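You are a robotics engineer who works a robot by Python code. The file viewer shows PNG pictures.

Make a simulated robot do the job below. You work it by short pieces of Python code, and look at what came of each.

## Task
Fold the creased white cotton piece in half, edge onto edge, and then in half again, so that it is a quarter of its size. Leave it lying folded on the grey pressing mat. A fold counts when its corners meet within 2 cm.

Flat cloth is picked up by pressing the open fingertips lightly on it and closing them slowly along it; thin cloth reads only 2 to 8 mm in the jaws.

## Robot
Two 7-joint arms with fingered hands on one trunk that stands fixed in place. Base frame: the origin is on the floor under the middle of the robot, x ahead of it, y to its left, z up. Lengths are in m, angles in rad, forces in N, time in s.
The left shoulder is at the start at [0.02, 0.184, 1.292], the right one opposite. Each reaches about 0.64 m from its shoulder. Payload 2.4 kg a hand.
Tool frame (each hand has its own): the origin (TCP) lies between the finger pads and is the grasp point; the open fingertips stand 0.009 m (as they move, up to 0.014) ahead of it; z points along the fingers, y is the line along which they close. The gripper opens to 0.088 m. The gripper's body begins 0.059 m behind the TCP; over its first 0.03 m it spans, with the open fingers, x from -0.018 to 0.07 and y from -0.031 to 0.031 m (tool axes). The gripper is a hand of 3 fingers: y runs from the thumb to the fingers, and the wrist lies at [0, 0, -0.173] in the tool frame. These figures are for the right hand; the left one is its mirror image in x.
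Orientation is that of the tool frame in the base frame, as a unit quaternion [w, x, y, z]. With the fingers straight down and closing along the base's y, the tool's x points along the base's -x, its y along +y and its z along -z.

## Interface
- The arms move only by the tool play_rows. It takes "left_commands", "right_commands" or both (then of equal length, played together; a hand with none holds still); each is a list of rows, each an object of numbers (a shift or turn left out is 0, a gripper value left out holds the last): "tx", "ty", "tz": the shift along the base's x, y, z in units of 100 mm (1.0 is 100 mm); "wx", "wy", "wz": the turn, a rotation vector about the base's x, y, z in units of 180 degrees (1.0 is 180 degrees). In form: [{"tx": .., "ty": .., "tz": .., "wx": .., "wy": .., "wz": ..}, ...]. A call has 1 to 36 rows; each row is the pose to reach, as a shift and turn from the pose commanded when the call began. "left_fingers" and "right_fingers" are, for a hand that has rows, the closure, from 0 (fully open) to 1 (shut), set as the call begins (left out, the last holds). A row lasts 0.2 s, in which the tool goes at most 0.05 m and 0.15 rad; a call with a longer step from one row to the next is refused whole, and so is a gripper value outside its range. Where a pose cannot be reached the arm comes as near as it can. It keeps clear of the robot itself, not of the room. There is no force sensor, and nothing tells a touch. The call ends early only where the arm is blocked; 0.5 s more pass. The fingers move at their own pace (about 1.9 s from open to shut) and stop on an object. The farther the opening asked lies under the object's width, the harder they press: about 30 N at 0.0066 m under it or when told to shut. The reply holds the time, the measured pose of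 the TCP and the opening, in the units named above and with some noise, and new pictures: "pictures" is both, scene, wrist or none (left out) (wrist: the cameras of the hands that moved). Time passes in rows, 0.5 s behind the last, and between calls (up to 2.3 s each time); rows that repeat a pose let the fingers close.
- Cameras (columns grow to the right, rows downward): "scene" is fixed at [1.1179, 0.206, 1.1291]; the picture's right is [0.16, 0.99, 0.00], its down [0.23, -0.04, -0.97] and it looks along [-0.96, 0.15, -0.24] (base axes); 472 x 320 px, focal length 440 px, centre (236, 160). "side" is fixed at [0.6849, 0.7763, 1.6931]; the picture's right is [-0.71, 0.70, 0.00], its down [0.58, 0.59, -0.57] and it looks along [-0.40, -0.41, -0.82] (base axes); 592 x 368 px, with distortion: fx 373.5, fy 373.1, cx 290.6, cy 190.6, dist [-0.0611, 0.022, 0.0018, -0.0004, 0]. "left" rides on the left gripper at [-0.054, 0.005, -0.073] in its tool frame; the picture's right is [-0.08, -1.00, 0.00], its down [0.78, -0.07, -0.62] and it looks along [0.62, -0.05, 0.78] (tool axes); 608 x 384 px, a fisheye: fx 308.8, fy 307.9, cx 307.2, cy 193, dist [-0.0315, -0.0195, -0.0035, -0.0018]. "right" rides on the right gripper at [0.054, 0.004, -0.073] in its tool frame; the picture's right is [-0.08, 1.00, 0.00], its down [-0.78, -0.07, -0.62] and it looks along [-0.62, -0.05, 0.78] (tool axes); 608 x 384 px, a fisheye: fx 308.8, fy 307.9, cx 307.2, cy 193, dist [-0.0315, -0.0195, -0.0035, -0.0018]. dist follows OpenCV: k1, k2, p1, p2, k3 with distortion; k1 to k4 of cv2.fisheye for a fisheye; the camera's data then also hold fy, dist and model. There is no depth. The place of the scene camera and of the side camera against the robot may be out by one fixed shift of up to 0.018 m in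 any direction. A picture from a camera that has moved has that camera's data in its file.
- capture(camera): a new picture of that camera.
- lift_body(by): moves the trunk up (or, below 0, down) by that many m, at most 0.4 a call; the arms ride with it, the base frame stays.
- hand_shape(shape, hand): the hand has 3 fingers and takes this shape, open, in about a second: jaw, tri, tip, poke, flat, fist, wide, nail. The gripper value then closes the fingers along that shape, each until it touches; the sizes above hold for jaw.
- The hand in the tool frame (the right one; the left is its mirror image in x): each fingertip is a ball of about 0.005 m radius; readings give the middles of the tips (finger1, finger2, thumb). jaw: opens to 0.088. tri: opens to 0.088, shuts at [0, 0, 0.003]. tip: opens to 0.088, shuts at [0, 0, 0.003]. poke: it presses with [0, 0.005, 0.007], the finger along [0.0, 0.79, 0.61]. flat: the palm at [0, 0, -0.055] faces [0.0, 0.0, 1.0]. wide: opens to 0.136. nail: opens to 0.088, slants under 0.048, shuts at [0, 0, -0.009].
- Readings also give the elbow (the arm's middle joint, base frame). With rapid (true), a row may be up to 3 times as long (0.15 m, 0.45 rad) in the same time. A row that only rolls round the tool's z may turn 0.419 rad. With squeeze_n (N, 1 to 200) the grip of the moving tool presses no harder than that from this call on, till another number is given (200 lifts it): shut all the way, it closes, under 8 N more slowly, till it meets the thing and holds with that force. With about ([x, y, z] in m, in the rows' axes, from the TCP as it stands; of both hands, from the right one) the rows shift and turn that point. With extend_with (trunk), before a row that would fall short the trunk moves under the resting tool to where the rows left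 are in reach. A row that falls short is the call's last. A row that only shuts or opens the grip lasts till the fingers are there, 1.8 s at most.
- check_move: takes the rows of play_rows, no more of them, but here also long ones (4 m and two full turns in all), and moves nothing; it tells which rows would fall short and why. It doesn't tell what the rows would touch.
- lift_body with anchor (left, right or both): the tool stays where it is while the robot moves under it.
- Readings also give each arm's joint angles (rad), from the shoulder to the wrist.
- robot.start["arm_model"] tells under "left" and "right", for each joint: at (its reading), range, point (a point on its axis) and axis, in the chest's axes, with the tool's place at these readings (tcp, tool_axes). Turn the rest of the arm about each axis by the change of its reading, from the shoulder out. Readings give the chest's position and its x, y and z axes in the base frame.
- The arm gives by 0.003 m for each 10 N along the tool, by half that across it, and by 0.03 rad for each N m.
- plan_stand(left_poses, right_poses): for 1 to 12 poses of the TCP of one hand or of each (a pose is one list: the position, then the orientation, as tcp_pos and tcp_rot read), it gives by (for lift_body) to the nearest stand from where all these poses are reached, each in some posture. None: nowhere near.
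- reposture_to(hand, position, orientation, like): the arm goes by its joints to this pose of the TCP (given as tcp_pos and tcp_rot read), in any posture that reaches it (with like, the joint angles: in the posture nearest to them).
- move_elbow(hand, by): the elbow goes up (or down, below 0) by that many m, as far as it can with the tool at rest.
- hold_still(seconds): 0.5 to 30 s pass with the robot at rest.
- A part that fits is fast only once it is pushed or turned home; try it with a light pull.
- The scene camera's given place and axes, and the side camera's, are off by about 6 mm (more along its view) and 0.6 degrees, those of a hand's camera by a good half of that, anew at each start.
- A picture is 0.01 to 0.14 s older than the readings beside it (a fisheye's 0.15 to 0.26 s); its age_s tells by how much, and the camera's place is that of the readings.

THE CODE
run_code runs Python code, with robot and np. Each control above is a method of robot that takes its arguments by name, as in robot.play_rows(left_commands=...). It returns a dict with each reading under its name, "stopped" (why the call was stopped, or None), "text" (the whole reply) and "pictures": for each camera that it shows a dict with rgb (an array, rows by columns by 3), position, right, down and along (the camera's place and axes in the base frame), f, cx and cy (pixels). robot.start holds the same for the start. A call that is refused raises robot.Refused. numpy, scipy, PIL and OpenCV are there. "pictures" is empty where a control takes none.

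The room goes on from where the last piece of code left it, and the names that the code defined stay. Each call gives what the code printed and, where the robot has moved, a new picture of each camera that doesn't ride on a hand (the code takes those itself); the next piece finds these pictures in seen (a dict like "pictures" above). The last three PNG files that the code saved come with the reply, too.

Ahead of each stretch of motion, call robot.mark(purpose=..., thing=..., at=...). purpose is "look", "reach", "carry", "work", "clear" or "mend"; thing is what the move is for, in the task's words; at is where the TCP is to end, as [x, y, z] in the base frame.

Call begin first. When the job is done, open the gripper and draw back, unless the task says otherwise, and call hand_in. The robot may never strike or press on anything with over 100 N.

Request:
begin()

```text
The code runs in /workdir/runs/start0.
time_s: 0.0
left_tcp_pos: [0.2155, 0.2833, 1.1329]
left_tcp_rot: [0.0, 0.0, 1.0, -0.001]
left_opening: 0.0879
left_shape: jaw
left_fingertips: [[-0.0086, 0.0487, 0.0029], [0.0081, 0.0487, 0.0028], [-0.0001, -0.0494, 0.0027]]
left_joint angles: [2.96, 0.62, -0.269, 2.382, 2.133, 0.635, -1.096]
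left_elbow: [0.0784, 0.3293, 1.4744]
right_tcp_pos: [0.2736, 0.0287, 1.1289]
right_tcp_rot: [0.001, 0.0, 1.0, 0.0]
right_opening: 0.0879
right_shape: jaw
right_fingertips: [[0.0076, 0.0492, 0.004], [-0.0081, 0.0485, 0.004], [0.0, -0.0497, 0.0026]]
right_joint angles: [2.33, -0.154, 0.829, 1.77, -0.698, -0.806, -0.33]
right_elbow: [0.2034, -0.1294, 1.4377]
trunk travel left (down, up): [-0.506, 0.324]
chest position: [0.0011, 0.0006, 1.2912]
chest axes: [[1.0, 0.0, -0.0002], [0.0, 1.0, -0.0001], [0.0002, 0.0001, 1.0]]
at 0 s; pictures: scene, side
```

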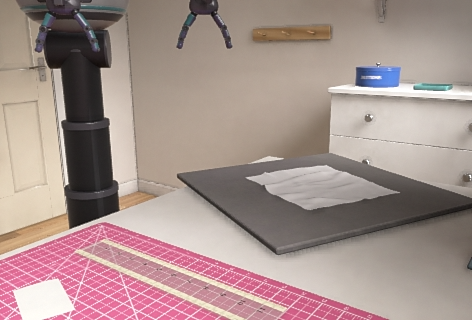

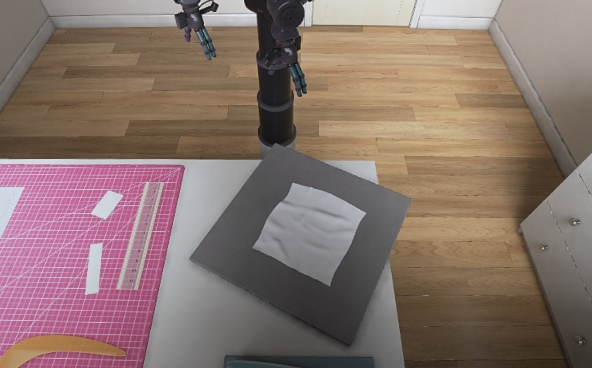

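```python
import cv2, json
from PIL import Image
print(robot.start.keys())
P={}
for c in ['scene','side','left','right']:
    r=robot.capture(camera=c)
    p=r['pictures'][c]
    P[c]=p
    print(c,{k:(v if k!='rgb' else v.shape) for k,v in p.items()})
def save(name,im,s=1,crop=None):
    if crop: im=im[crop[1]:crop[3],crop[0]:crop[2]]
    im=cv2.resize(np.ascontiguousarray(im),None,fx=s,fy=s,interpolation=cv2.INTER_CUBIC)
    Image.fromarray(im).save(name)
save('a.png',P['side']['rgb'],4,(170,120,430,368))
save('b.png',P['scene']['rgb'],4,(160,130,472,270))
save('c.png',np.vstack([P['left']['rgb'],P['right']['rgb']]),1.5)
print(robot.start['arm_model'])
```

```text
dict_keys(['stopped', 'text', 'time_s', 'left_tcp_pos', 'left_tcp_rot', 'left_opening', 'left_shape', 'left_fingertips', 'left_joint angles', 'left_elbow', 'right_tcp_pos', 'right_tcp_rot', 'right_opening', 'right_shape', 'right_fingertips', 'right_joint angles', 'right_elbow', 'trunk travel left (down, up)', 'chest position', 'chest axes', 'pictures', 'arm_model'])
scene {'position': array([1.1179, 0.206 , 1.1291]), 'right': array([0.1586, 0.9873, 0.    ]), 'down': array([ 0.2345, -0.0377, -0.9714]), 'along': array([-0.9591,  0.1541, -0.2375]), 'f': 439.6, 'cx': 236.0, 'cy': 160.0, 'age_s': 0.021, 'rgb': (320, 472, 3)}
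side {'position': array([0.6849, 0.7763, 1.6931]), 'right': array([-0.7125,  0.7016,  0.    ]), 'down': array([ 0.5767,  0.5856, -0.5697]), 'along': array([-0.3997, -0.4059, -0.8219]), 'f': 373.5, 'cx': 290.6, 'cy': 190.6, 'fy': 373.1, 'dist': array([-0.0611,  0.022 ,  0.0018, -0.0004,  0.    ]), 'model': 'radial', 'age_s': 0.041, 'rgb': (368, 592, 3)}
left {'position': array([0.2694, 0.2888, 1.2048]), 'right': array([ 8.290e-02, -9.965e-01,  2.000e-04]), 'down': array([-0.7806, -0.0649,  0.6216]), 'along': array([-0.6195, -0.0518, -0.7833]), 'f': 308.8, 'cx': 307.2, 'cy': 193.0, 'fy': 307.9, 'dist': array([-0.0315, -0.0195, -0.0035, -0.0018]), 'model': 'fisheye', 'age_s': 0.236, 'rgb': (384, 608, 3)}
right {'position': array([0.2213, 0.0339, 1.2018]), 'right': array([0.0837, 0.9965, 0.0016]), 'down': array([ 0.7794, -0.0664,  0.6229]), 'along': array([ 0.6209, -0.0509, -0.7822]), 'f': 308.8, 'cx': 307.2, 'cy': 193.0, 'fy': 307.9, 'dist': array([-0.0315, -0.0195, -0.0035, -0.0018]), 'model': 'fisheye', 'age_s': 0.19, 'rgb': (384, 608, 3)}
{'left': {'at': [2.96008, 0.61872, -0.26896, 2.38203, 2.13279, 0.63478, -1.09572], 'range': [[-1.15192, 2.96706], [-0.40143, 2.56563], [-2.56563, 2.56563], [0.03491, 2.51327], [-2.86234, 2.86234], [-2.00713, 2.00713], [-3.00197, 3.00197]], 'point': [[0.0197, 0.123, 0.0003], [0.0197, 0.1841, 0.0003], [0.0303, 0.2258, 0.0578], [0.079, 0.3285, 0.1834], [0.1364, 0.3239, 0.1348], [0.2156, 0.2832, 0.0139], [0.2156, 0.2832, -0.0411]], 'axis': [[0.0, -1.0, -0.0001], [-0.9836, 0.0, 0.1804], [-0.1469, -0.5799, -0.8013], [-0.3622, 0.7854, -0.502], [-0.5273, 0.2714, 0.8052], [0.4574, 0.8892, -0.0002], [0.0, 0.0003, 1.0]], 'slides': [False, False, False, False, False, False, False], 'tcp': [0.2156, 0.2831, -0.1592], 'tool_axes': [[-1.0, 0.0001, 0.0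], [0.0001, 1.0, -0.0003], [0.0, -0.0003, -1.0]]}, 'right': {'at': [2.32967, -0.15429, 0.82833, 1.76941, -0.69761, -0.80634, -0.32952], 'range': [[-1.15192, 2.96706], [-0.40143, 2.56563], [-2.56563, 2.56563], [0.03491, 2.51327], [-2.86234, 2.86234], [-2.00713, 2.00713], [-3.00197, 3.00197]], 'point': [[0.0197, -0.1234, 0.0002], [0.0197, -0.1845, 0.0002], [0.0712, -0.1735, 0.049], [0.2013, -0.1287, 0.148], [0.2382, -0.0727, 0.1137], [0.2734, 0.0299, 0.0099], [0.2735, 0.03, -0.0451]], 'axis': [[0.0, -1.0, -0.0001], [0.6882, 0.0001, -0.7255], [0.7169, 0.1536, 0.6801], [-0.5824, 0.6681, 0.4631], [0.2342, 0.6835, -0.6914], [0.9464, -0.3229, 0.0014], [0.0017, 0.0005, -1.0]], 'slides': [False, False, False, False, False, False, False], 'tcp': [0.2737, 0.03, -0.1632], 'tool_axes': [[-1.0, -0.0007, -0.0017], [-0.0007, 1.0, 0.0005], [0.0017, 0.0005, -1.0]]}}
at 0 s; pictures: a.png, b.png, c.png
```

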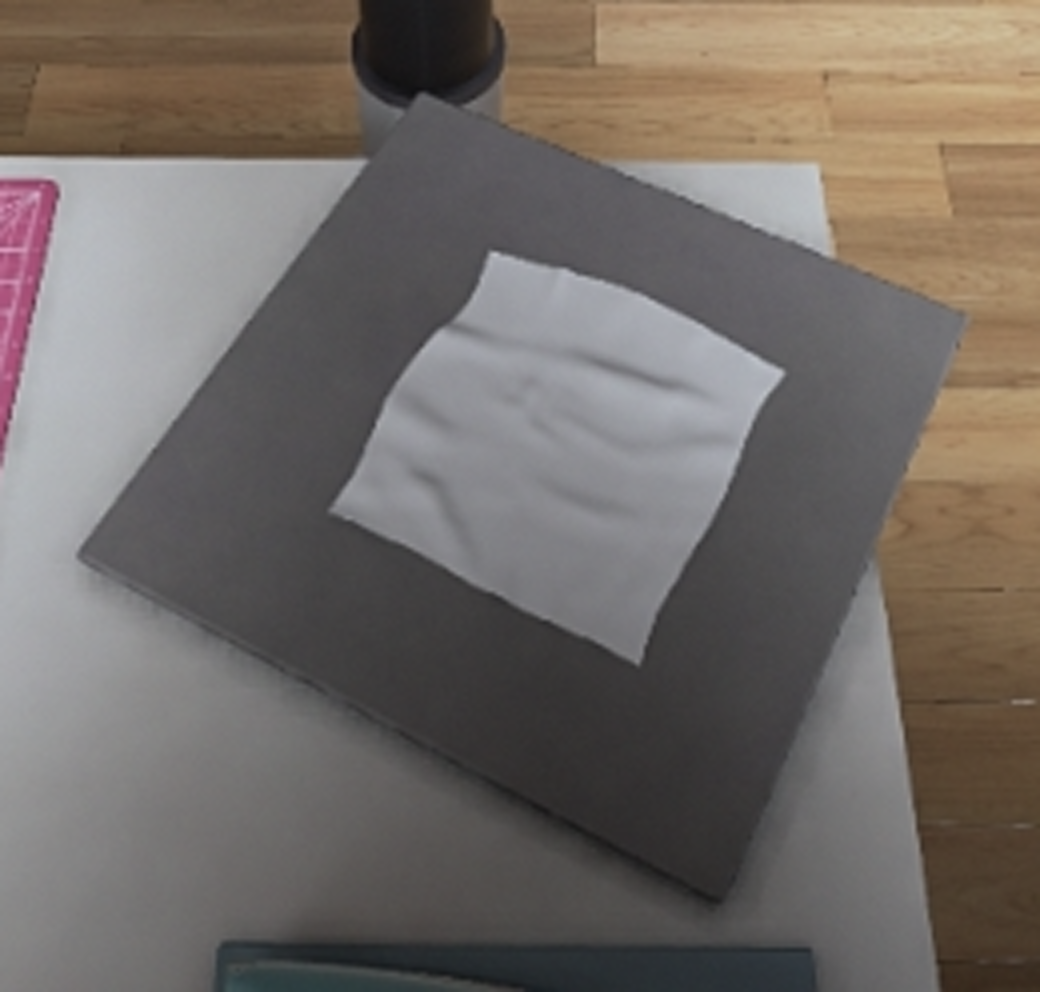

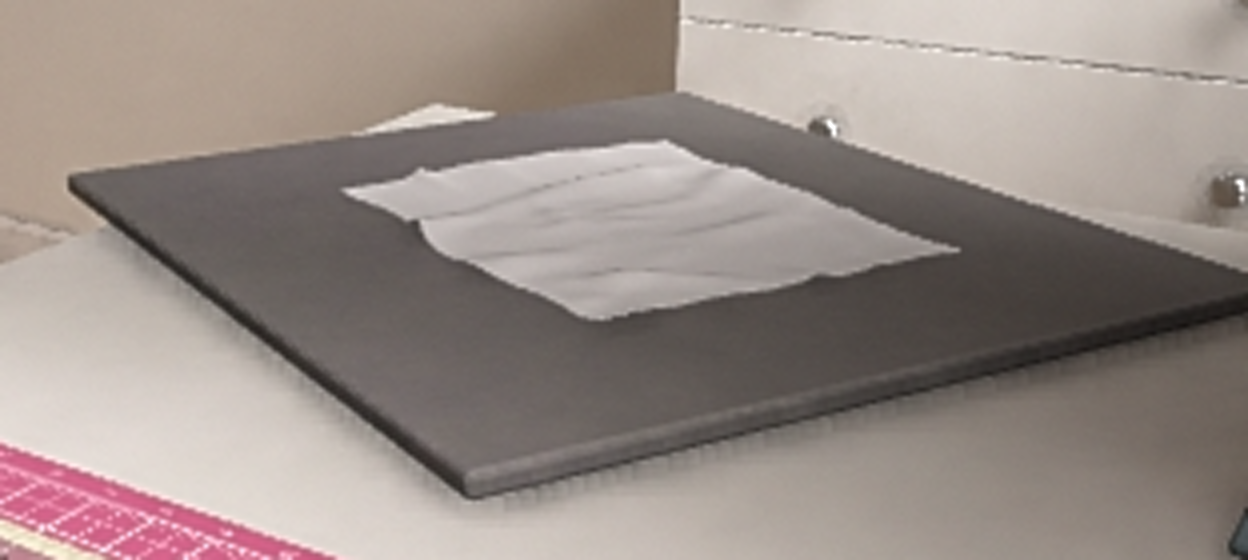

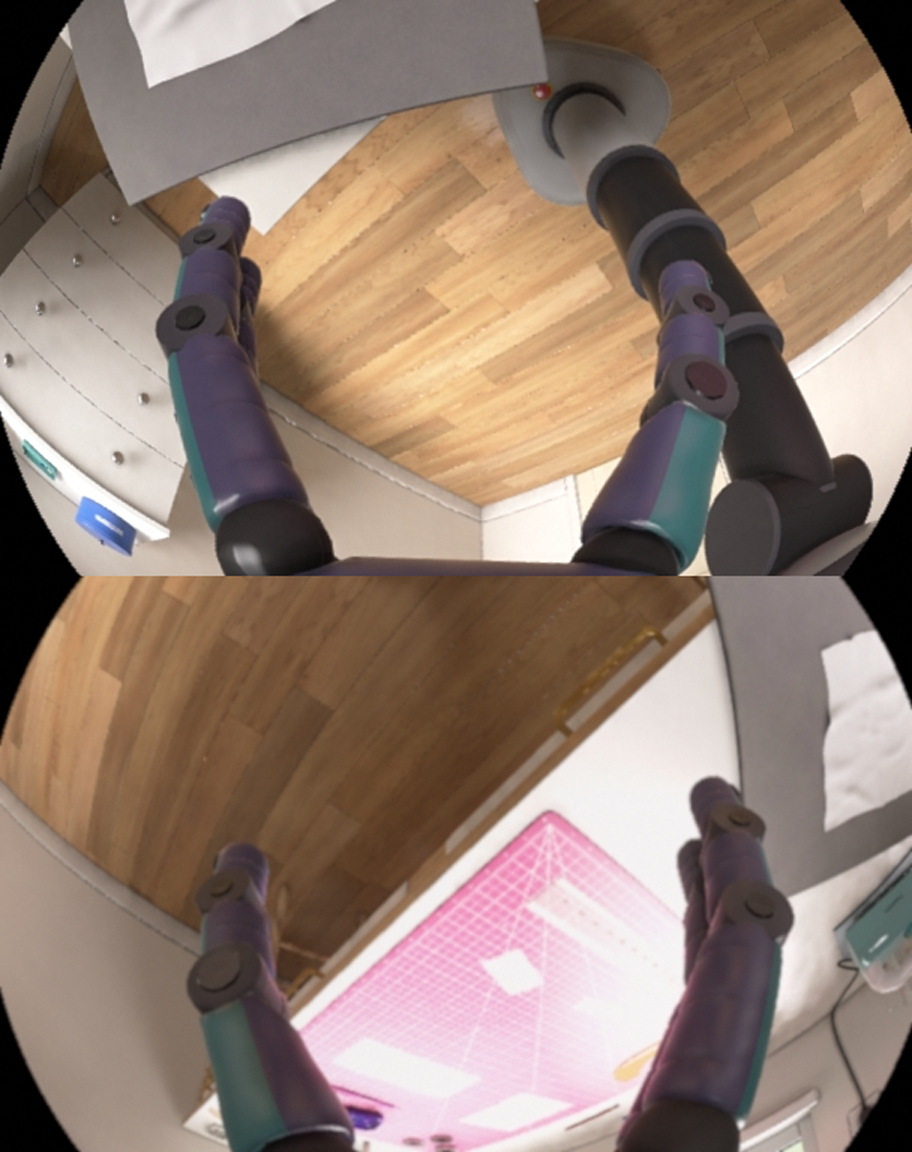

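```python
def Kd(p):
    K=np.array([[p['f'],0,p['cx']],[0,p.get('fy',p['f']),p['cy']],[0,0,1.]])
    return K
def Rm(p): 
    R=np.array([p['right'],p['down'],p['along']]).T
    u,s,vt=np.linalg.svd(R); return u@vt
def ray(p,uv):
    K=Kd(p); uv=np.array(uv,float).reshape(1,1,2)
    m=p.get('model')
    if m=='fisheye': xy=cv2.fisheye.undistortPoints(uv,K,np.array(p['dist'],float)).ravel()
    elif m=='radial': xy=cv2.undistortPoints(uv,K,np.array(p['dist'],float)).ravel()
    else: xy=(uv.ravel()-K[:2,2])/np.array([K[0,0],K[1,1]])
    d=Rm(p)@np.array([xy[0],xy[1],1.]); return np.array(p['position']),d/np.linalg.norm(d)
def proj(p,X):
    X=np.array(X,float).reshape(-1,3); c=(X-p['position'])@Rm(p); K=Kd(p); m=p.get('model')
    if m=='fisheye':
        r=np.hypot(c[:,0],c[:,1]); th=np.arctan2(r,c[:,2]); k=p['dist']
        td=th*(1+k[0]*th**2+k[1]*th**4+k[2]*th**6+k[3]*th**8)
        xy=c[:,:2]*(td/np.maximum(r,1e-9))[:,None]
        return xy*[K[0,0],K[1,1]]+K[:2,2]
    d=np.array(p['dist'],float) if m=='radial' else np.zeros(5)
    return cv2.projectPoints(c,np.zeros(3),np.zeros(3),K,d)[0].reshape(-1,2)
def tri(rs):
    A=np.zeros((3,3));b=np.zeros(3)
    for o,d in rs:
        M=np.eye(3)-np.outer(d,d);A+=M;b+=M@o
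    X=np.linalg.solve(A,b)
    return X,[round(float(np.linalg.norm(np.cross(X-o,d))),4) for o,d in rs]
def onz(p,uv,z):
    o,d=ray(p,uv); return o+d*(z-o[2])/d[2]
def un(uv,s,off=(0,0)): return (np.array(uv,float)+0.5)/s-0.5+np.array(off)
sd=lambda u,v:un((u,v),4,(170,120)); sc=lambda u,v:un((u,v),4,(160,130))
lf=lambda u,v:un((u,v),1.5); rt=lambda u,v:un((u,v-576),1.5)
obs={'A':{'side':sd(491,252),'scene':sc(341,190),'right':rt(822,650)},
'B':{'side':sd(785,373),'scene':sc(668,141),'left':lf(149,86)},
'C':{'side':sd(640,664),'scene':sc(961,250)},
'D':{'side':sd(330,511),'scene':sc(592,320),'right':rt(825,830)},
'M1':{'side':sd(421,93),'scene':sc(70,177),'left':lf(547,82)},
'M2':{'side':sd(968,316),'scene':sc(680,92),'left':lf(130,204)},
'M4':{'side':sd(79,553),'scene':sc(468,476)}}
np.set_printoptions(precision=4,suppress=True)
for k,o in obs.items():
    print(k,tri([ray(P[c],uv) for c,uv in o.items()]), tri([ray(P[c],uv) for c,uv in o.items() if c in('side','scene')]))
```

```text
A (array([0.264 , 0.358 , 0.8768]), [0.0019, 0.0053, 0.0047]) (array([0.2689, 0.3607, 0.8822]), [0.0001, 0.0001])
B (array([0.2025, 0.5555, 0.8779]), [0.0036, 0.0068, 0.0094]) (array([0.2032, 0.5596, 0.8833]), [0.0001, 0.0001])
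C (array([0.4103, 0.6227, 0.8816]), [0.0004, 0.0004]) (array([0.4103, 0.6227, 0.8816]), [0.0004, 0.0004])
D (array([0.4677, 0.427 , 0.8763]), [0.0029, 0.0042, 0.004]) (array([0.4716, 0.4281, 0.8813]), [0.0006, 0.0006])
M1 (array([0.2042, 0.2232, 0.8788]), [0.0019, 0.0026, 0.0011]) (array([0.2038, 0.2237, 0.8787]), [0.0022, 0.0022])
M2 (array([0.0816, 0.6114, 0.8759]), [0.0052, 0.0066, 0.0104]) (array([0.0806, 0.6149, 0.8813]), [0.0015, 0.0015])
M4 (array([0.596 , 0.3438, 0.8773]), [0.0005, 0.0005]) (array([0.596 , 0.3438, 0.8773]), [0.0005, 0.0005])
at 0 s; pictures: none, as the robot has not moved
```

```python
from scipy.spatial.transform import Rotation as Ro, Slerp
from scipy.optimize import least_squares
AM=robot.start['arm_model']['left']
q0=np.array(AM['at']); RNG=np.array(AM['range']); PT=np.array(AM['point']); AX=np.array(AM['axis']); AX/=np.linalg.norm(AX,axis=1)[:,None]
T0=np.array(AM['tcp']); R0=np.array(AM['tool_axes']).T
def fk(q,cz=1.2912,full=False):
    R=np.eye(3);t=np.zeros(3);pts=[]
    for i in range(7):
        pts.append(R@PT[i]+t+[0.0011,0.0006,cz])
        Ri=Ro.from_rotvec(AX[i]*(q[i]-q0[i])).as_matrix(); ti=PT[i]-Ri@PT[i]
        t=R@ti+t; R=R@Ri
    p=R@T0+t+[0.0011,0.0006,cz]
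    return (p,R@R0,pts) if full else (p,R@R0)
def ik(p,R,cz,qs):
    def f(q):
        a,b=fk(q,cz); return np.r_[(a-p)*10,Ro.from_matrix(b@R.T).as_rotvec(),0.003*(q-qs)]
    s=least_squares(f,np.clip(qs,RNG[:,0]+1e-3,RNG[:,1]-1e-3),bounds=(RNG[:,0],RNG[:,1]))
    return s.x,np.linalg.norm(s.fun[:3])/10,np.linalg.norm(s.fun[3:6])
def quat(R):
    x,y,z,w=Ro.from_matrix(R).as_quat(); return [float(w),float(x),float(y),float(z)]
def rotq(q): return Ro.from_quat([q[1],q[2],q[3],q[0]]).as_matrix()
Rdown=np.diag([-1.,1,-1])
A,B,C,D=[np.array(v) for v in ([0.265,0.358],[0.2025,0.556],[0.408,0.619],[0.468,0.426])]
U=(D-A+C-B);U/=np.linalg.norm(U);U=np.r_[U,0];V=np.cross([0,0,1],U);print(U,V,np.degrees(np.arctan2(U[1],U[0])))
yaw0=np.arctan2(U[1],U[0])
def ori(yaw,tu=0,tv=0):
    # fingers lean toward +U by tu, toward +V by tv (degrees)
    return (Ro.from_rotvec(U*np.radians(tv))*Ro.from_rotvec(-V*np.radians(tu))*Ro.from_rotvec([0,0,yaw0+np.radians(yaw)])).as_matrix()@Rdown
print(ori(0,20,0)[:,2],ori(0,0,20)[:,2])
g1=np.r_[(B+C)/2,0.884]-0.018*V; e1=np.r_[(A+D)/2,0.895]+0.015*V
for cz in (1.0,1.05,1.1,1.15,1.2):
  for tu in (10,15,20,25,30):
    q,ep,er=ik(g1,ori(0,tu),cz,np.array([1.5,0.8,0,1,0.5,0.5,0.]))
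    print(cz,tu,q.round(2),round(ep,4),round(er,3),fk(q,cz,True)[2][3].round(3))
for tu in (10,15,20,25,30):
    print(tu,robot.plan_stand(left_poses=[list(map(float,g1))+quat(ori(0,tu)),list(map(float,e1))+quat(ori(0,10,40))])['text'])
```

```text
[0.9522 0.3054 0.    ] [-0.3054  0.9522  0.    ] 17.780289084754862
[ 0.3257  0.1044 -0.9397] [-0.1044  0.3257 -0.9397]
1.0 10 [ 1.93  1.12  1.07  0.39  1.87  1.49 -2.03] 0.0 0.0 [0.142 0.39  1.032]
1.0 15 [ 2.15  1.28  0.9   0.71  1.84  1.37 -1.89] 0.0 0.0 [0.104 0.408 1.035]
1.0 20 [ 2.3   1.39  0.84  0.89  1.76  1.3  -1.81] 0.0 0.0 [0.079 0.416 1.029]
1.0 25 [ 2.39  1.49  0.84  1.02  1.65  1.25 -1.76] 0.0 0.0 [0.06  0.422 1.017]
1.0 30 [ 2.97  1.15 -0.4   1.13  2.41  0.78 -1.95] 0.0 0.0 [0.06  0.407 1.083]
1.05 10 [ 1.8   1.19  1.04  0.51  1.95  1.34 -1.98] 0.0 0.0 [0.131 0.398 1.063]
1.05 15 [ 2.13  0.84 -0.61  0.76  0.39 -1.    0.73] 0.0 0.0 [0.158 0.373 1.111]
1.05 20 [ 2.23  0.83 -0.66  0.92  0.46 -0.86  0.63] 0.0 0.0 [0.151 0.372 1.126]
1.05 25 [ 2.33  0.84 -0.69  1.04  0.53 -0.73  0.52] 0.0 0.0 [0.142 0.373 1.137]
1.05 30 [ 2.97  1.34 -0.29  1.14  2.14  0.75 -1.85] 0.0 0.0 [0.054 0.419 1.092]
1.1 10 [ 1.74  0.92 -0.34  0.43  0.34 -1.12  0.82] 0.0 0.0 [0.162 0.38  1.099]
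1.1 15 [ 1.94  0.89 -0.46  0.71  0.4  -0.91  0.71] 0.0 0.0 [0.16  0.379 1.129]
1.1 20 [ 2.06  0.9  -0.51  0.88  0.47 -0.77  0.6 ] 0.0 0.0 [0.154 0.38  1.145]
1.1 25 [ 2.16  0.93 -0.52  1.    0.53 -0.64  0.48] 0.0 0.0 [0.145 0.384 1.155]
1.1 30 [ 2.26  0.97 -0.52  1.1   0.59 -0.53  0.34] 0.0 0.0 [0.131 0.39  1.161]
1.15 10 [ 1.39  0.92 -0.23  0.23  0.51 -1.1   0.82] 0.0015 0.024 [0.155 0.378 1.1  ]
1.15 15 [ 1.63  0.94 -0.23  0.53  0.43 -0.9   0.72] 0.0 0.0 [0.159 0.381 1.133]
1.15 20 [ 1.78  0.96 -0.27  0.74  0.48 -0.72  0.59] 0.0 0.0 [0.155 0.385 1.153]
1.15 25 [ 1.89  1.   -0.27  0.88  0.52 -0.59  0.46] 0.0 0.0 [0.145 0.39  1.165]
1.15 30 [ 1.98  1.07 -0.24  0.98  0.56 -0.47  0.32] 0.0 0.0 [0.131 0.398 1.17 ]
1.2 10 [ 1.21  0.87 -0.28  0.23  0.74 -0.94  0.78] 0.0055 0.082 [0.151 0.372 1.124]
1.2 15 [ 1.19  0.9  -0.15  0.23  0.71 -0.91  0.73] 0.0025 0.037 [0.147 0.374 1.123]
1.2 20 [ 1.28  0.95  0.03  0.37  0.56 -0.81  0.63] 0.0 0.0 [0.148 0.378 1.135]
1.2 25 [ 1.46  1.01  0.04  0.63  0.58 -0.62  0.45] 0.0 0.0 [0.146 0.386 1.16 ]
1.2 30 [ 1.53  1.08  0.12  0.75  0.62 -0.49  0.28] 0.0 0.0 [0.135 0.394 1.169]
10 by: None
15 by: None
20 by: -0.2
25 by: -0.2
30 by: -0.2
at 0 s; pictures: scene, side
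```

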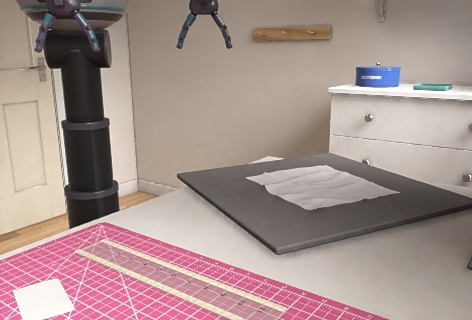

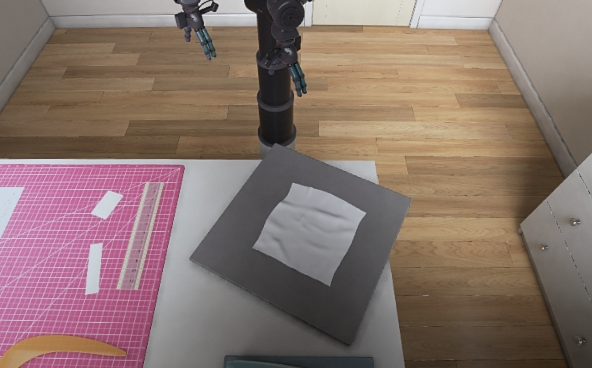

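```python
def cap(c,n=6):
    ims=[]
    for i in range(n):
        p=robot.capture(camera=c)['pictures'][c]; ims.append(p['rgb'].astype(float))
    p=dict(p); p['rgb']=np.mean(ims,0).round().astype(np.uint8); return p
P0={c:cap(c) for c in ['scene','side','left','right']}
def topview(p,z=0.877,ctr=None,half=0.16,res=0.0004,grid=True):
    ctr=np.r_[(A+B+C+D)/4,z] if ctr is None else np.r_[ctr[:2],z]
    n=int(2*half/res); a=(np.arange(n)-n/2+0.5)*res
    uu,vv=np.meshgrid(-a,-a,indexing='ij')  # up = +U, left = +V
    X=ctr+uu[...,None]*U+vv[...,None]*V
    uv=proj(p,X.reshape(-1,3)).reshape(n,n,2).astype(np.float32)
    im=cv2.remap(np.ascontiguousarray(p['rgb']),uv[...,0],uv[...,1],cv2.INTER_CUBIC)
    if grid:
        ov=im.copy()
        for g in np.arange(-0.25,0.26,0.05):
            k=int(round(n/2-g/res))
            if 0<=k<n:
                cv2.line(ov,(k,0),(k,n),(255,255,0),1);cv2.line(ov,(0,k),(n,k),(255,255,0),1)
                cv2.putText(im,'%.2f'%g,(k+2,12),0,0.4,(255,255,0),1);cv2.putText(im,'%.2f'%g,(2,k-2),0,0.4,(255,255,0),1)
        im=cv2.addWeighted(im,0.75,ov,0.25,0)
    return im
save('a.png',np.hstack([topview(P0['side']),topview(P0['scene'])]))
save('b.png',P0['left']['rgb'],5,(60,0,260,90))
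save('c.png',P0['right']['rgb'],5,(500,10,608,200))
```

```text
at 0 s; pictures: a.png, b.png, c.png
```

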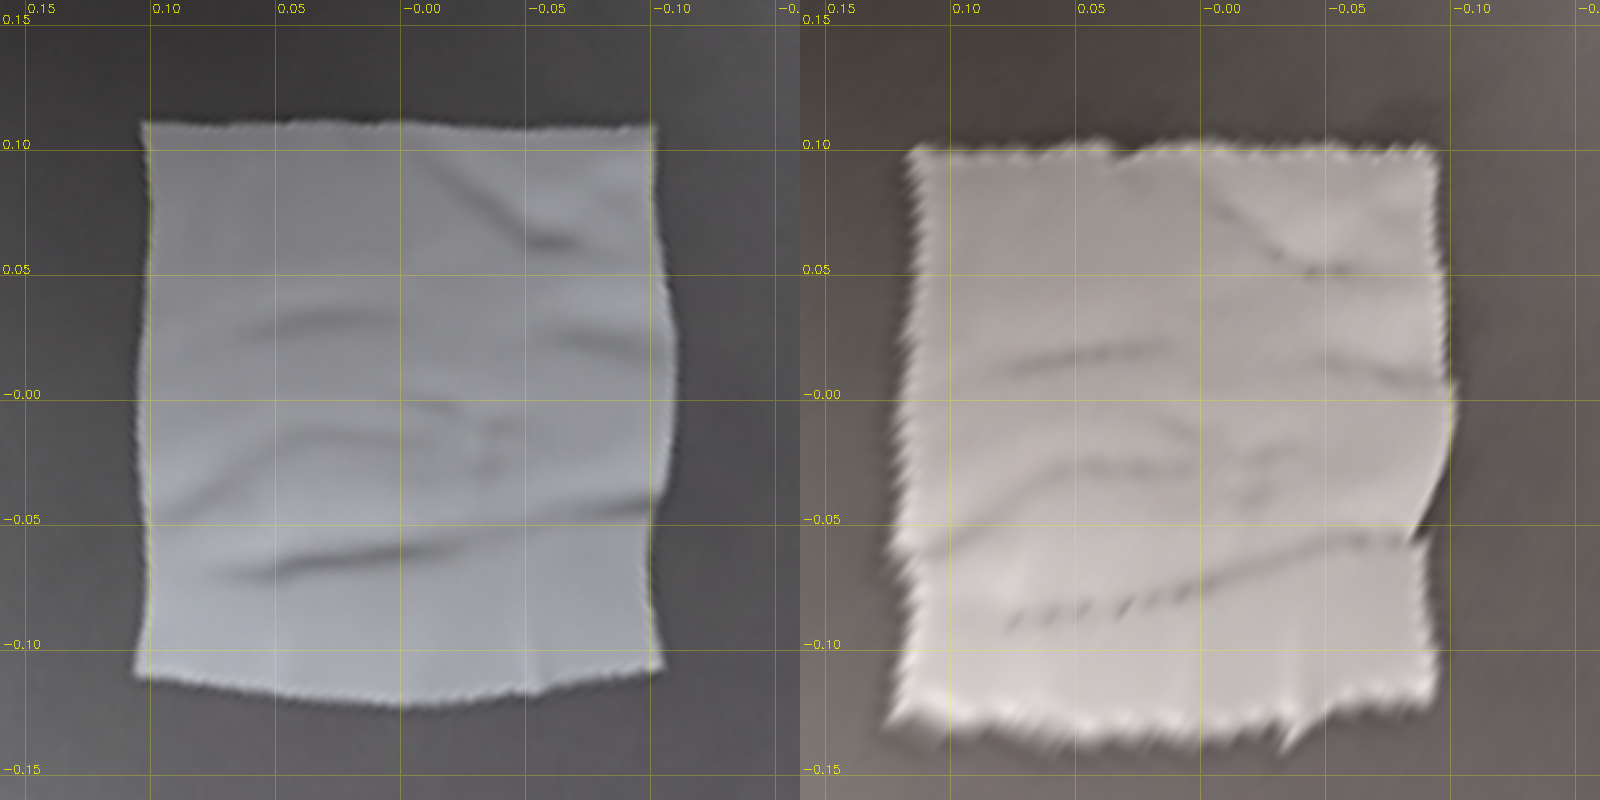

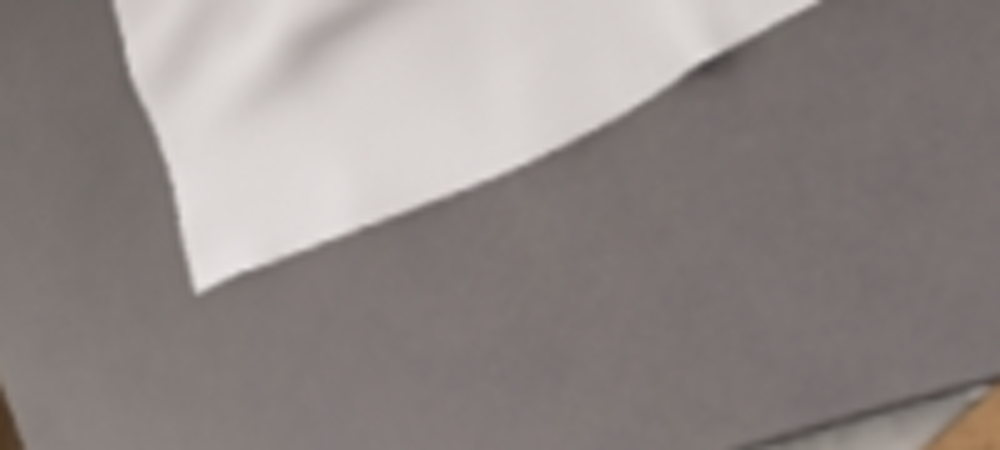

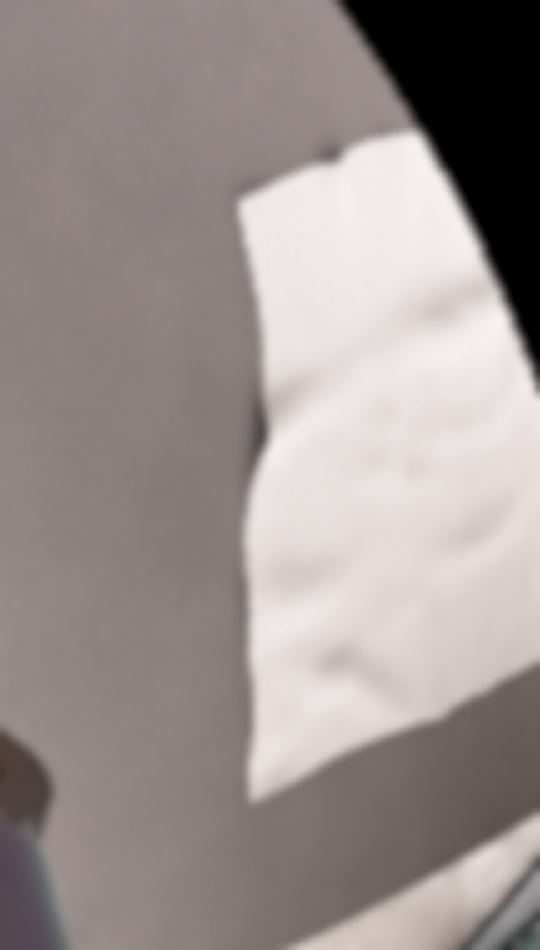

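```python
import time,os
print(os.cpu_count())
CTR=np.r_[(A+B+C+D)/4,0]
def W(u,v,z): return CTR+u*U+v*V+np.array([0,0,z])
def toUV(X): X=np.array(X)-CTR; return np.array([X@U,X@V,X[2]])
cmd_p=np.array(robot.start['left_tcp_pos']); cmd_R=rotq(robot.start['left_tcp_rot'])
def mkrows(poses,p0,Rb):
    rows=[]
    for p,R in poses:
        t=(np.array(p)-p0)*10; w=Ro.from_matrix(R@Rb.T).as_rotvec()/np.pi
        rows.append(dict(tx=float(t[0]),ty=float(t[1]),tz=float(t[2]),wx=float(w[0]),wy=float(w[1]),wz=float(w[2])))
    return rows
def line(p0,Ra,p1,Rb,n,ease=True):
    sl=Slerp([0,1],Ro.from_matrix([Ra,Rb])); out=[]
    for i in range(1,n+1):
        s=i/n
        if ease: s=0.5*s+0.5*(0.5-0.5*np.cos(np.pi*s))
        out.append((p0+(p1-p0)*s,sl(min(s,1)).as_matrix()))
    return out
for dz in (0.19,0.21,0.23):
  for tu in (10,13,16,20):
    g=W(0,0.08,0.884+dz)
    ps=line(cmd_p,cmd_R,g+[0,0,0.05],ori(0,tu),10)+[(g,ori(0,tu))]+[(W(0,0.03,0.96+dz),ori(0,tu,10)),(W(0,-0.04,0.95+dz),ori(0,tu,30)),(W(0,-0.085,0.90+dz),ori(0,tu,45))]
    r=robot.check_move(left_commands=mkrows(ps,cmd_p,cmd_R))
    print(dz,tu,r['text'])
```

```text
2
0.19 10 every row is in reach
left fingertips at the last pose, as now bent (base frame): [[0.359, 0.445, 1.124], [0.344, 0.442, 1.122], [0.373, 0.377, 1.052]]
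0.19 13 every row is in reach
left fingertips at the last pose, as now bent (base frame): [[0.359, 0.445, 1.124], [0.344, 0.443, 1.121], [0.373, 0.377, 1.052]]
0.19 16 every row is in reach
left fingertips at the last pose, as now bent (base frame): [[0.359, 0.445, 1.124], [0.344, 0.443, 1.121], [0.373, 0.377, 1.052]]
0.19 20 every row is in reach
left fingertips at the last pose, as now bent (base frame): [[0.36, 0.444, 1.125], [0.344, 0.443, 1.121], [0.373, 0.377, 1.053]]
0.21 10 every row is in reach
left fingertips at the last pose, as now bent (base frame): [[0.359, 0.445, 1.144], [0.344, 0.442, 1.142], [0.373, 0.377, 1.072]]
0.21 13 every row is in reach
left fingertips at the last pose, as now bent (base frame): [[0.359, 0.445, 1.144], [0.344, 0.443, 1.141], [0.373, 0.377, 1.072]]
0.21 16 every row is in reach
left fingertips at the last pose, as now bent (base frame): [[0.359, 0.445, 1.144], [0.344, 0.443, 1.141], [0.373, 0.377, 1.072]]
0.21 20 every row is in reach
left fingertips at the last pose, as now bent (base frame): [[0.36, 0.444, 1.145], [0.344, 0.443, 1.141], [0.373, 0.377, 1.073]]
0.23 10 every row is in reach
left fingertips at the last pose, as now bent (base frame): [[0.359, 0.445, 1.164], [0.344, 0.442, 1.162], [0.373, 0.377, 1.092]]
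0.23 13 every row is in reach
left fingertips at the last pose, as now bent (base frame): [[0.359, 0.445, 1.164], [0.344, 0.443, 1.161], [0.373, 0.377, 1.092]]
0.23 16 every row is in reach
left fingertips at the last pose, as now bent (base frame): [[0.359, 0.445, 1.164], [0.344, 0.443, 1.161], [0.373, 0.377, 1.092]]
0.23 20 every row is in reach
left fingertips at the last pose, as now bent (base frame): [[0.36, 0.444, 1.165], [0.344, 0.443, 1.161], [0.373, 0.377, 1.093]]
at 0 s; pictures: scene, side
```

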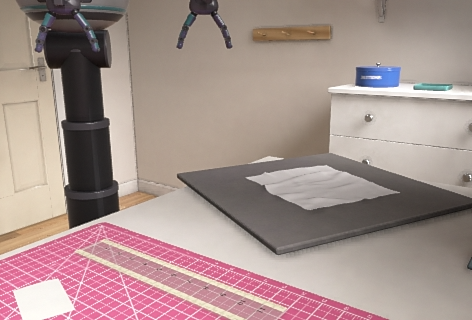

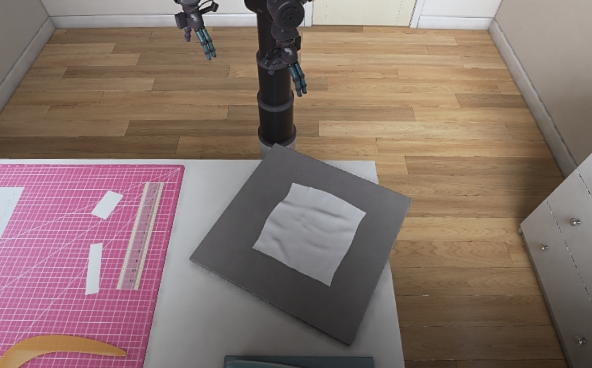

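```python
src='''
import numpy as np
class Cloth:
    def __init__(s,N=12,Lx=0.205,Ly=0.22,Leg=0.012,mu=0.6,muc=0.5,k=40.,rad=0.0015,seed=0):
        s.N=N;s.Lx=Lx;s.Ly=Ly;s.mu=mu;s.muc=muc;s.k=k;s.rad=rad
        xs=np.linspace(0,Lx,N);ys=np.linspace(-Ly/2,Ly/2,N)
        s.X=np.array([[x,y,0] for x in xs for y in ys]); rho=0.15
        s.m=rho*Lx*Ly/N/N
        T=[]
        for i in range(N-1):
            for j in range(N-1):
                a,b,c,d=i*N+j,(i+1)*N+j,(i+1)*N+j+1,i*N+j+1
                T+=[[a,b,c],[a,c,d]]
        s.T=np.array(T); E={}
        for t in T:
            for q in range(3):
                E.setdefault(tuple(sorted((t[q],t[(q+1)%3]))),[]).append(t[(q+2)%3])
        s.E=np.array(list(E)); s.l0=np.linalg.norm(s.X[s.E[:,0]]-s.X[s.E[:,1]],axis=1)
        n=N*N; Q=np.zeros((n,n)); cot=lambda a,b:a@b/np.linalg.norm(np.cross(a,b))
        for (a,b),o in E.items():
            if len(o)<2: continue
            x0,x1,x2,x3=s.X[[a,b,o[0],o[1]]]
            e0,e1,e2,e3,e4=x1-x0,x2-x0,x3-x0,x2-x1,x3-x1
            c1,c2,c3,c4=cot(e0,e1),cot(e0,e2),cot(-e0,e3),cot(-e0,e4)
            K=np.array([c3+c4,c1+c2,-c1-c3,-c2-c4]); Ar=(np.linalg.norm(np.cross(e0,e1))+np.linalg.norm(np.cross(e0,e2)))/2
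            idx=[a,b,o[0],o[1]]; Q[np.ix_(idx,idx)]+=np.outer(K,K)/Ar
        s.Q=Q*rho*9.81*Leg**3
        s.D=np.zeros((len(s.E),n)); s.D[np.arange(len(s.E)),s.E[:,0]]=1; s.D[np.arange(len(s.E)),s.E[:,1]]=-1
        from scipy.sparse import csr_matrix
        s.D=csr_matrix(s.D); s.Dt=s.D.T.tocsr(); s.Q=csr_matrix(s.Q)
        s.x=s.X.copy(); s.x[:,2]=rad+np.random.RandomState(seed).rand(n)*0.0005; s.v=np.zeros((n,3))
        cen=s.X[s.T].mean(1); s.h=Lx/(N-1)
        s.far=np.linalg.norm(s.X[:,None]-cen[None],axis=2)>1.1*s.h
        s.dt=0.9/np.sqrt(6*k/s.m)
        s.it=0
    def wts(s,x,y):
        N=s.N;fi=x/s.Lx*(N-1);fj=(y/s.Ly+0.5)*(N-1);i=min(int(fi),N-2);j=min(int(fj),N-2);a=fi-i;b=fj-j
        w=np.zeros(N*N);w[i*N+j]=(1-a)*(1-b);w[(i+1)*N+j]=a*(1-b);w[i*N+j+1]=(1-a)*b;w[(i+1)*N+j+1]=a*b;return w
    def run(s,T,Wp=None,tg=None):
        n=int(T/s.dt);dt=s.dt;m=s.m
        for q in range(n):
            x=s.x;v=s.v
            d=s.D@x;l=np.sqrt((d*d).sum(1));u=d/l[:,None];dv=((s.D@v)*u).sum(1)
            f=-(s.Dt@(u*(s.k*(l-s.l0)+0.1*m/dt*dv*0.5)[:,None]))-s.Q@x
            f[:,2]-=m*9.81; f-=6*m*v
            if Wp is not None:
                if q%5==0: g=tg(q/n)
                f+=Wp.T@(s.k*(g-Wp@x)-0.05*m/dt*(Wp@v))
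            if s.it%3==0:
                if s.it%30==0:
                    cen=x[s.T].mean(1); dd=((x[:,None]-cen[None])**2).sum(2)
                    s.ci,s.ct=np.nonzero((dd<(0.8*s.h)**2)&s.far)
                s.fc=np.zeros_like(x)
                if len(s.ci):
                    t=s.T[s.ct];a=x[t[:,0]];e1=x[t[:,1]]-a;e2=x[t[:,2]]-a;p=x[s.ci]-a
                    nn=np.cross(e1,e2);A2=(nn*nn).sum(1)
                    b1=(np.cross(p,e2)*nn).sum(1)/A2;b2=(np.cross(e1,p)*nn).sum(1)/A2
                    nn/=np.sqrt(A2)[:,None];h=(p*nn).sum(1)
                    ok=(b1>-0.1)&(b2>-0.1)&(b1+b2<1.1)&(abs(h)<2*s.rad)
                    if ok.any():
                        t=t[ok];i=s.ci[ok];bw=np.c_[1-b1-b2,b1,b2][ok];nn=nn[ok]*np.sign(h[ok])[:,None]
                        vr=v[i]-(v[t]*bw[...,None]).sum(1);vn=(vr*nn).sum(1);vt=vr-vn[:,None]*nn
                        fn=np.maximum(0.08*s.k*(2*s.rad-abs(h[ok]))-0.04*m/dt*vn,0);sp=np.sqrt((vt*vt).sum(1))+1e-9
                        F=fn[:,None]*nn-vt*np.minimum(s.muc*fn/sp,0.06*m/dt)[:,None]
                        np.add.at(s.fc,i,F)
                        for c in range(3): np.add.at(s.fc,t[:,c],-F*bw[:,c:c+1])
            f+=s.fc; s.it+=1
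            v+=f*(dt/m)
            jn=np.maximum((s.rad-x[:,2])/dt-v[:,2],0); v[:,2]+=jn
            sp=np.hypot(v[:,0],v[:,1])+1e-12; v[:,:2]*=np.maximum(1-s.mu*jn/sp,0)[:,None]
            x+=v*dt
'''
open('myclo.py','w').write(src)
exec(src)
def draw(c,x=None,size=300,el=50,az=-60):
    x=c.x if x is None else x
    el=np.radians(el);az=np.radians(az)
    d=np.array([np.cos(el)*np.cos(az),np.cos(el)*np.sin(az),np.sin(el)]); r=np.array([-np.sin(az),np.cos(az),0]); up=np.cross(d,r)
    im=np.full((size,size,3),60,np.uint8); y=x-[0.11,0,0.01]; uv=np.c_[y@r,-y@up]*size/0.32+size/2
    n=np.cross(x[c.T[:,1]]-x[c.T[:,0]],x[c.T[:,2]]-x[c.T[:,0]]); n/=np.linalg.norm(n,axis=1)[:,None]
    for t in np.argsort(x[c.T].mean(1)@(d+np.array([0,0,3.]))):
        s=n[t]@d; col=np.array([255,255,255] if s>0 else [255,190,120])*(0.45+0.55*abs(s))
        cv2.fillConvexPoly(im,uv[c.T[t]].astype(np.int32),tuple(map(int,col)))
    return im
def trial(N,Leg,H,s1=0.003,s2=0.04,tilt=45,Tm=1.6,over=0.0):
    c=Cloth(N=N,Leg=Leg); c.x[:,2]+=0.002*np.exp(-((c.X[:,0]-(s1+s2)/2)/0.012)**2)
    Wp=np.array([c.wts(s1,0),c.wts(s2,0),c.wts(s2-0.008,0)]); mid=(s1+s2)/2; ims=[]
    c.run(0.4,Wp[:2],lambda t:np.array([[s1+(mid-0.004-s1)*t,0,0.002],[s2+(mid+0.004-s2)*t,0,0.002]]))
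    loc=Wp@c.x-[mid,0,0.002]; xe=c.Lx-(s2-0.004)+0.012+over
    def pose(t):
        a=np.pi*t; p=np.array([mid+(xe-mid)*(1-np.cos(a))/2,0,0.002+0.012*t+H*np.sin(a)])
        return p+Ro.from_rotvec([0,np.radians(tilt)*t,0]).apply(loc)
    for a,b in((0,.3),(.3,.5),(.5,.7),(.7,1)):
        c.run(Tm*(b-a),Wp,lambda t:pose(a+(b-a)*t)); ims.append(draw(c))
    c.run(0.7); ims.append(draw(c,el=89,az=-90))
    e=[np.linalg.norm(c.x[j,:2]-c.x[(N-1)*N+j,:2]) for j in(0,N//2,N-1)]
    im=np.hstack(ims); cv2.putText(im,f'N{N} L{Leg} H{H} err {np.round(e,3)}',(3,14),0,0.5,(0,255,0),1)
    return im
t=time.time()
save('a.png',np.vstack([trial(12,L,H) for L,H in((0.008,0.04),(0.008,0.08),(0.014,0.04),(0.014,0.08))]))
print(time.time()-t)
```

```text
12.857734203338623
at 0 s; pictures: a.png
```

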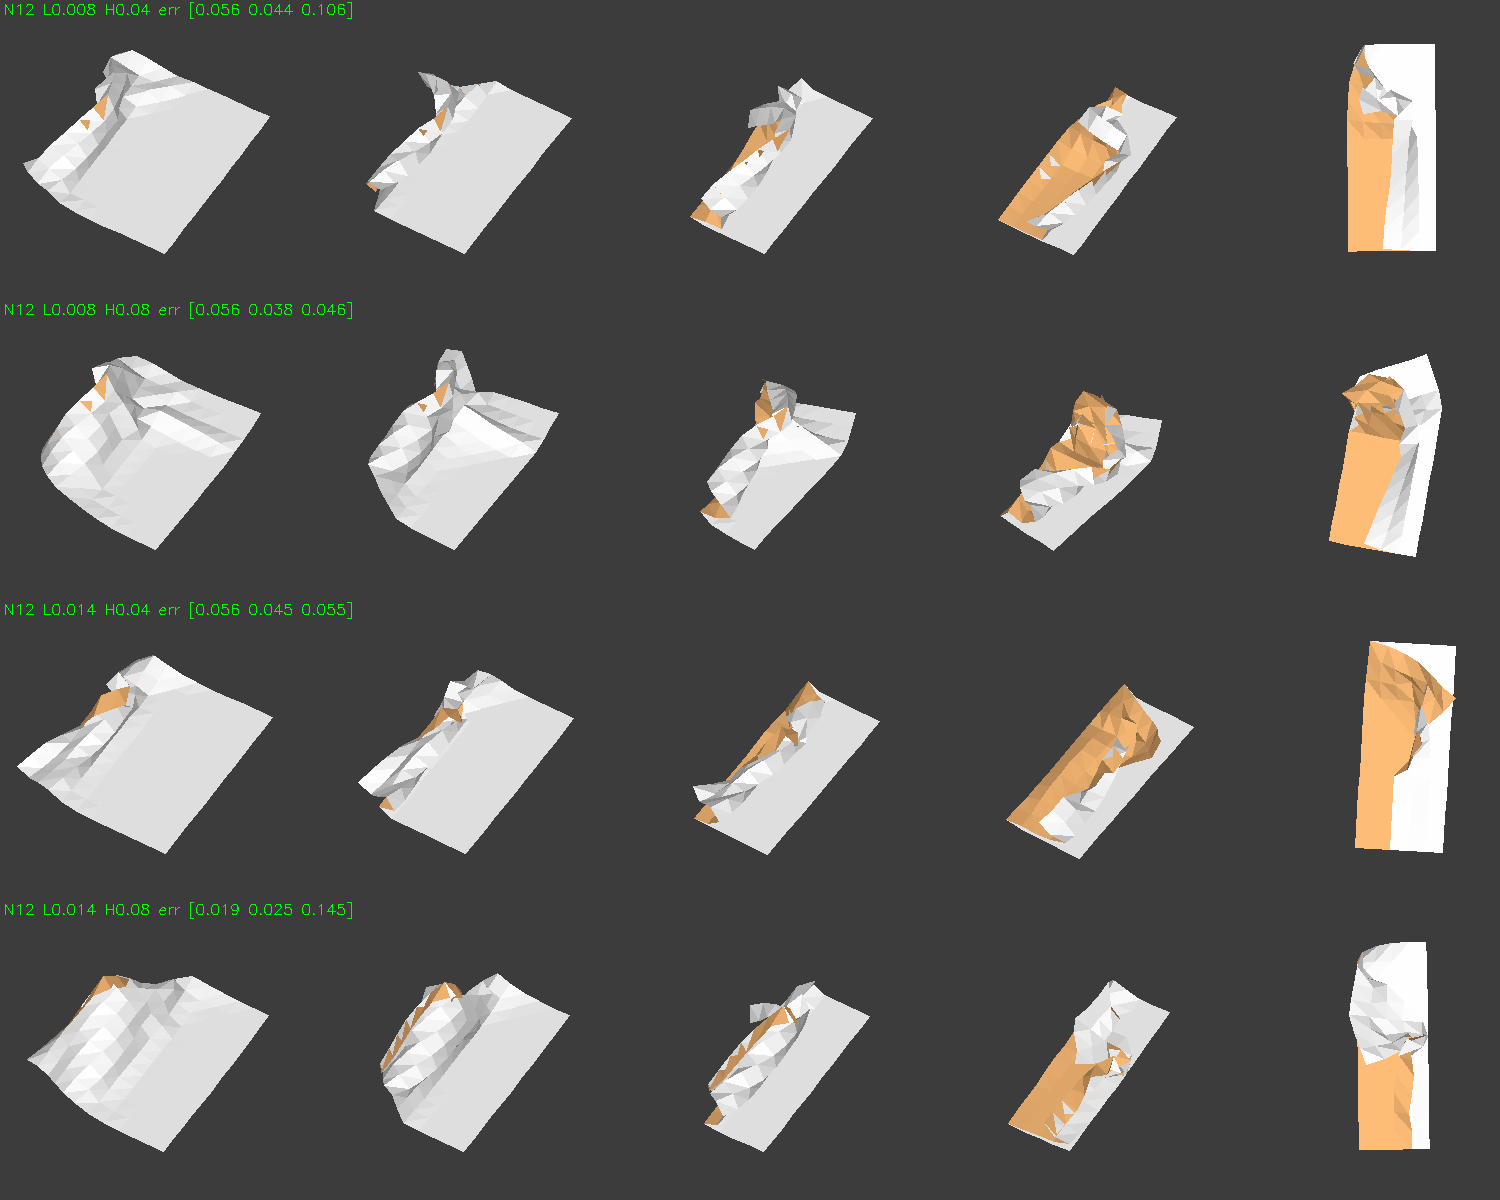

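```python
def trial2(N,Leg,H,mode='along',s=0.012,g=0.04,tilt=60,Tm=1.8,over=0.0,k=15.,tilt0=0,seed=0,z1=0.015):
    c=Cloth(N=N,Leg=Leg,k=k,seed=seed); ims=[]
    if mode=='along':
        c.x[:,2]+=0.002*np.exp(-((c.X[:,1])/0.012)**2)
        Wp=np.array([c.wts(s,-g/2),c.wts(s,g/2),c.wts(s+0.008,g/2)]); mid=s
        c.run(0.4,Wp[:2],lambda t:np.array([[s,-g/2+(g/2-0.004)*t,0.002],[s,g/2-(g/2-0.004)*t,0.002]])); held=s
    elif mode=='point':
        Wp=np.array([c.wts(s,0)]); mid=s; held=s
    else:
        s1=s;s2=s+g;mid=(s1+s2)/2;c.x[:,2]+=0.002*np.exp(-((c.X[:,0]-mid)/0.012)**2)
        Wp=np.array([c.wts(s1,0),c.wts(s2,0),c.wts(s2-0.008,0)]); held=s2-0.016
        c.run(0.4,Wp[:2],lambda t:np.array([[s1+(mid-0.004-s1)*t,0,0.002],[s2+(mid+0.004-s2)*t,0,0.002]]))
    loc=Wp@c.x-[mid,0,0.002]; xe=c.Lx-held+over
    def pose(t):
        a=np.pi*t; p=np.array([mid+(xe-mid)*(1-np.cos(a))/2,0,0.002+z1*t+H*np.sin(a)])
        return p+Ro.from_rotvec([0,np.radians(tilt)*t,0]).apply(loc)
    for a,b in((0,.3),(.3,.5),(.5,.7),(.7,1)):
        c.run(Tm*(b-a),Wp,lambda t:pose(a+(b-a)*t)); ims.append(draw(c,size=240))
    c.run(0.7); ims.append(draw(c,el=89,az=-90,size=240))
    e=[np.linalg.norm(c.x[j,:2]-c.x[(N-1)*N+j,:2]) for j in(0,N//2,N-1)]
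    im=np.hstack(ims); cv2.putText(im,f'{mode} N{N} L{Leg} H{H} tilt{tilt} err {np.round(e,3)}',(3,14),0,0.5,(0,255,0),1)
    return im
t=time.time()
for f,L in(('a.png',0.009),('b.png',0.016)):
    save(f,np.vstack([trial2(11,L,H,m,s=(0.003 if m=='across' else 0.01),tilt=80) for m in('point','along','across') for H in(0.045,0.08)]))
print(time.time()-t)
```

```text
28.201824426651
at 0 s; pictures: a.png, b.png
```

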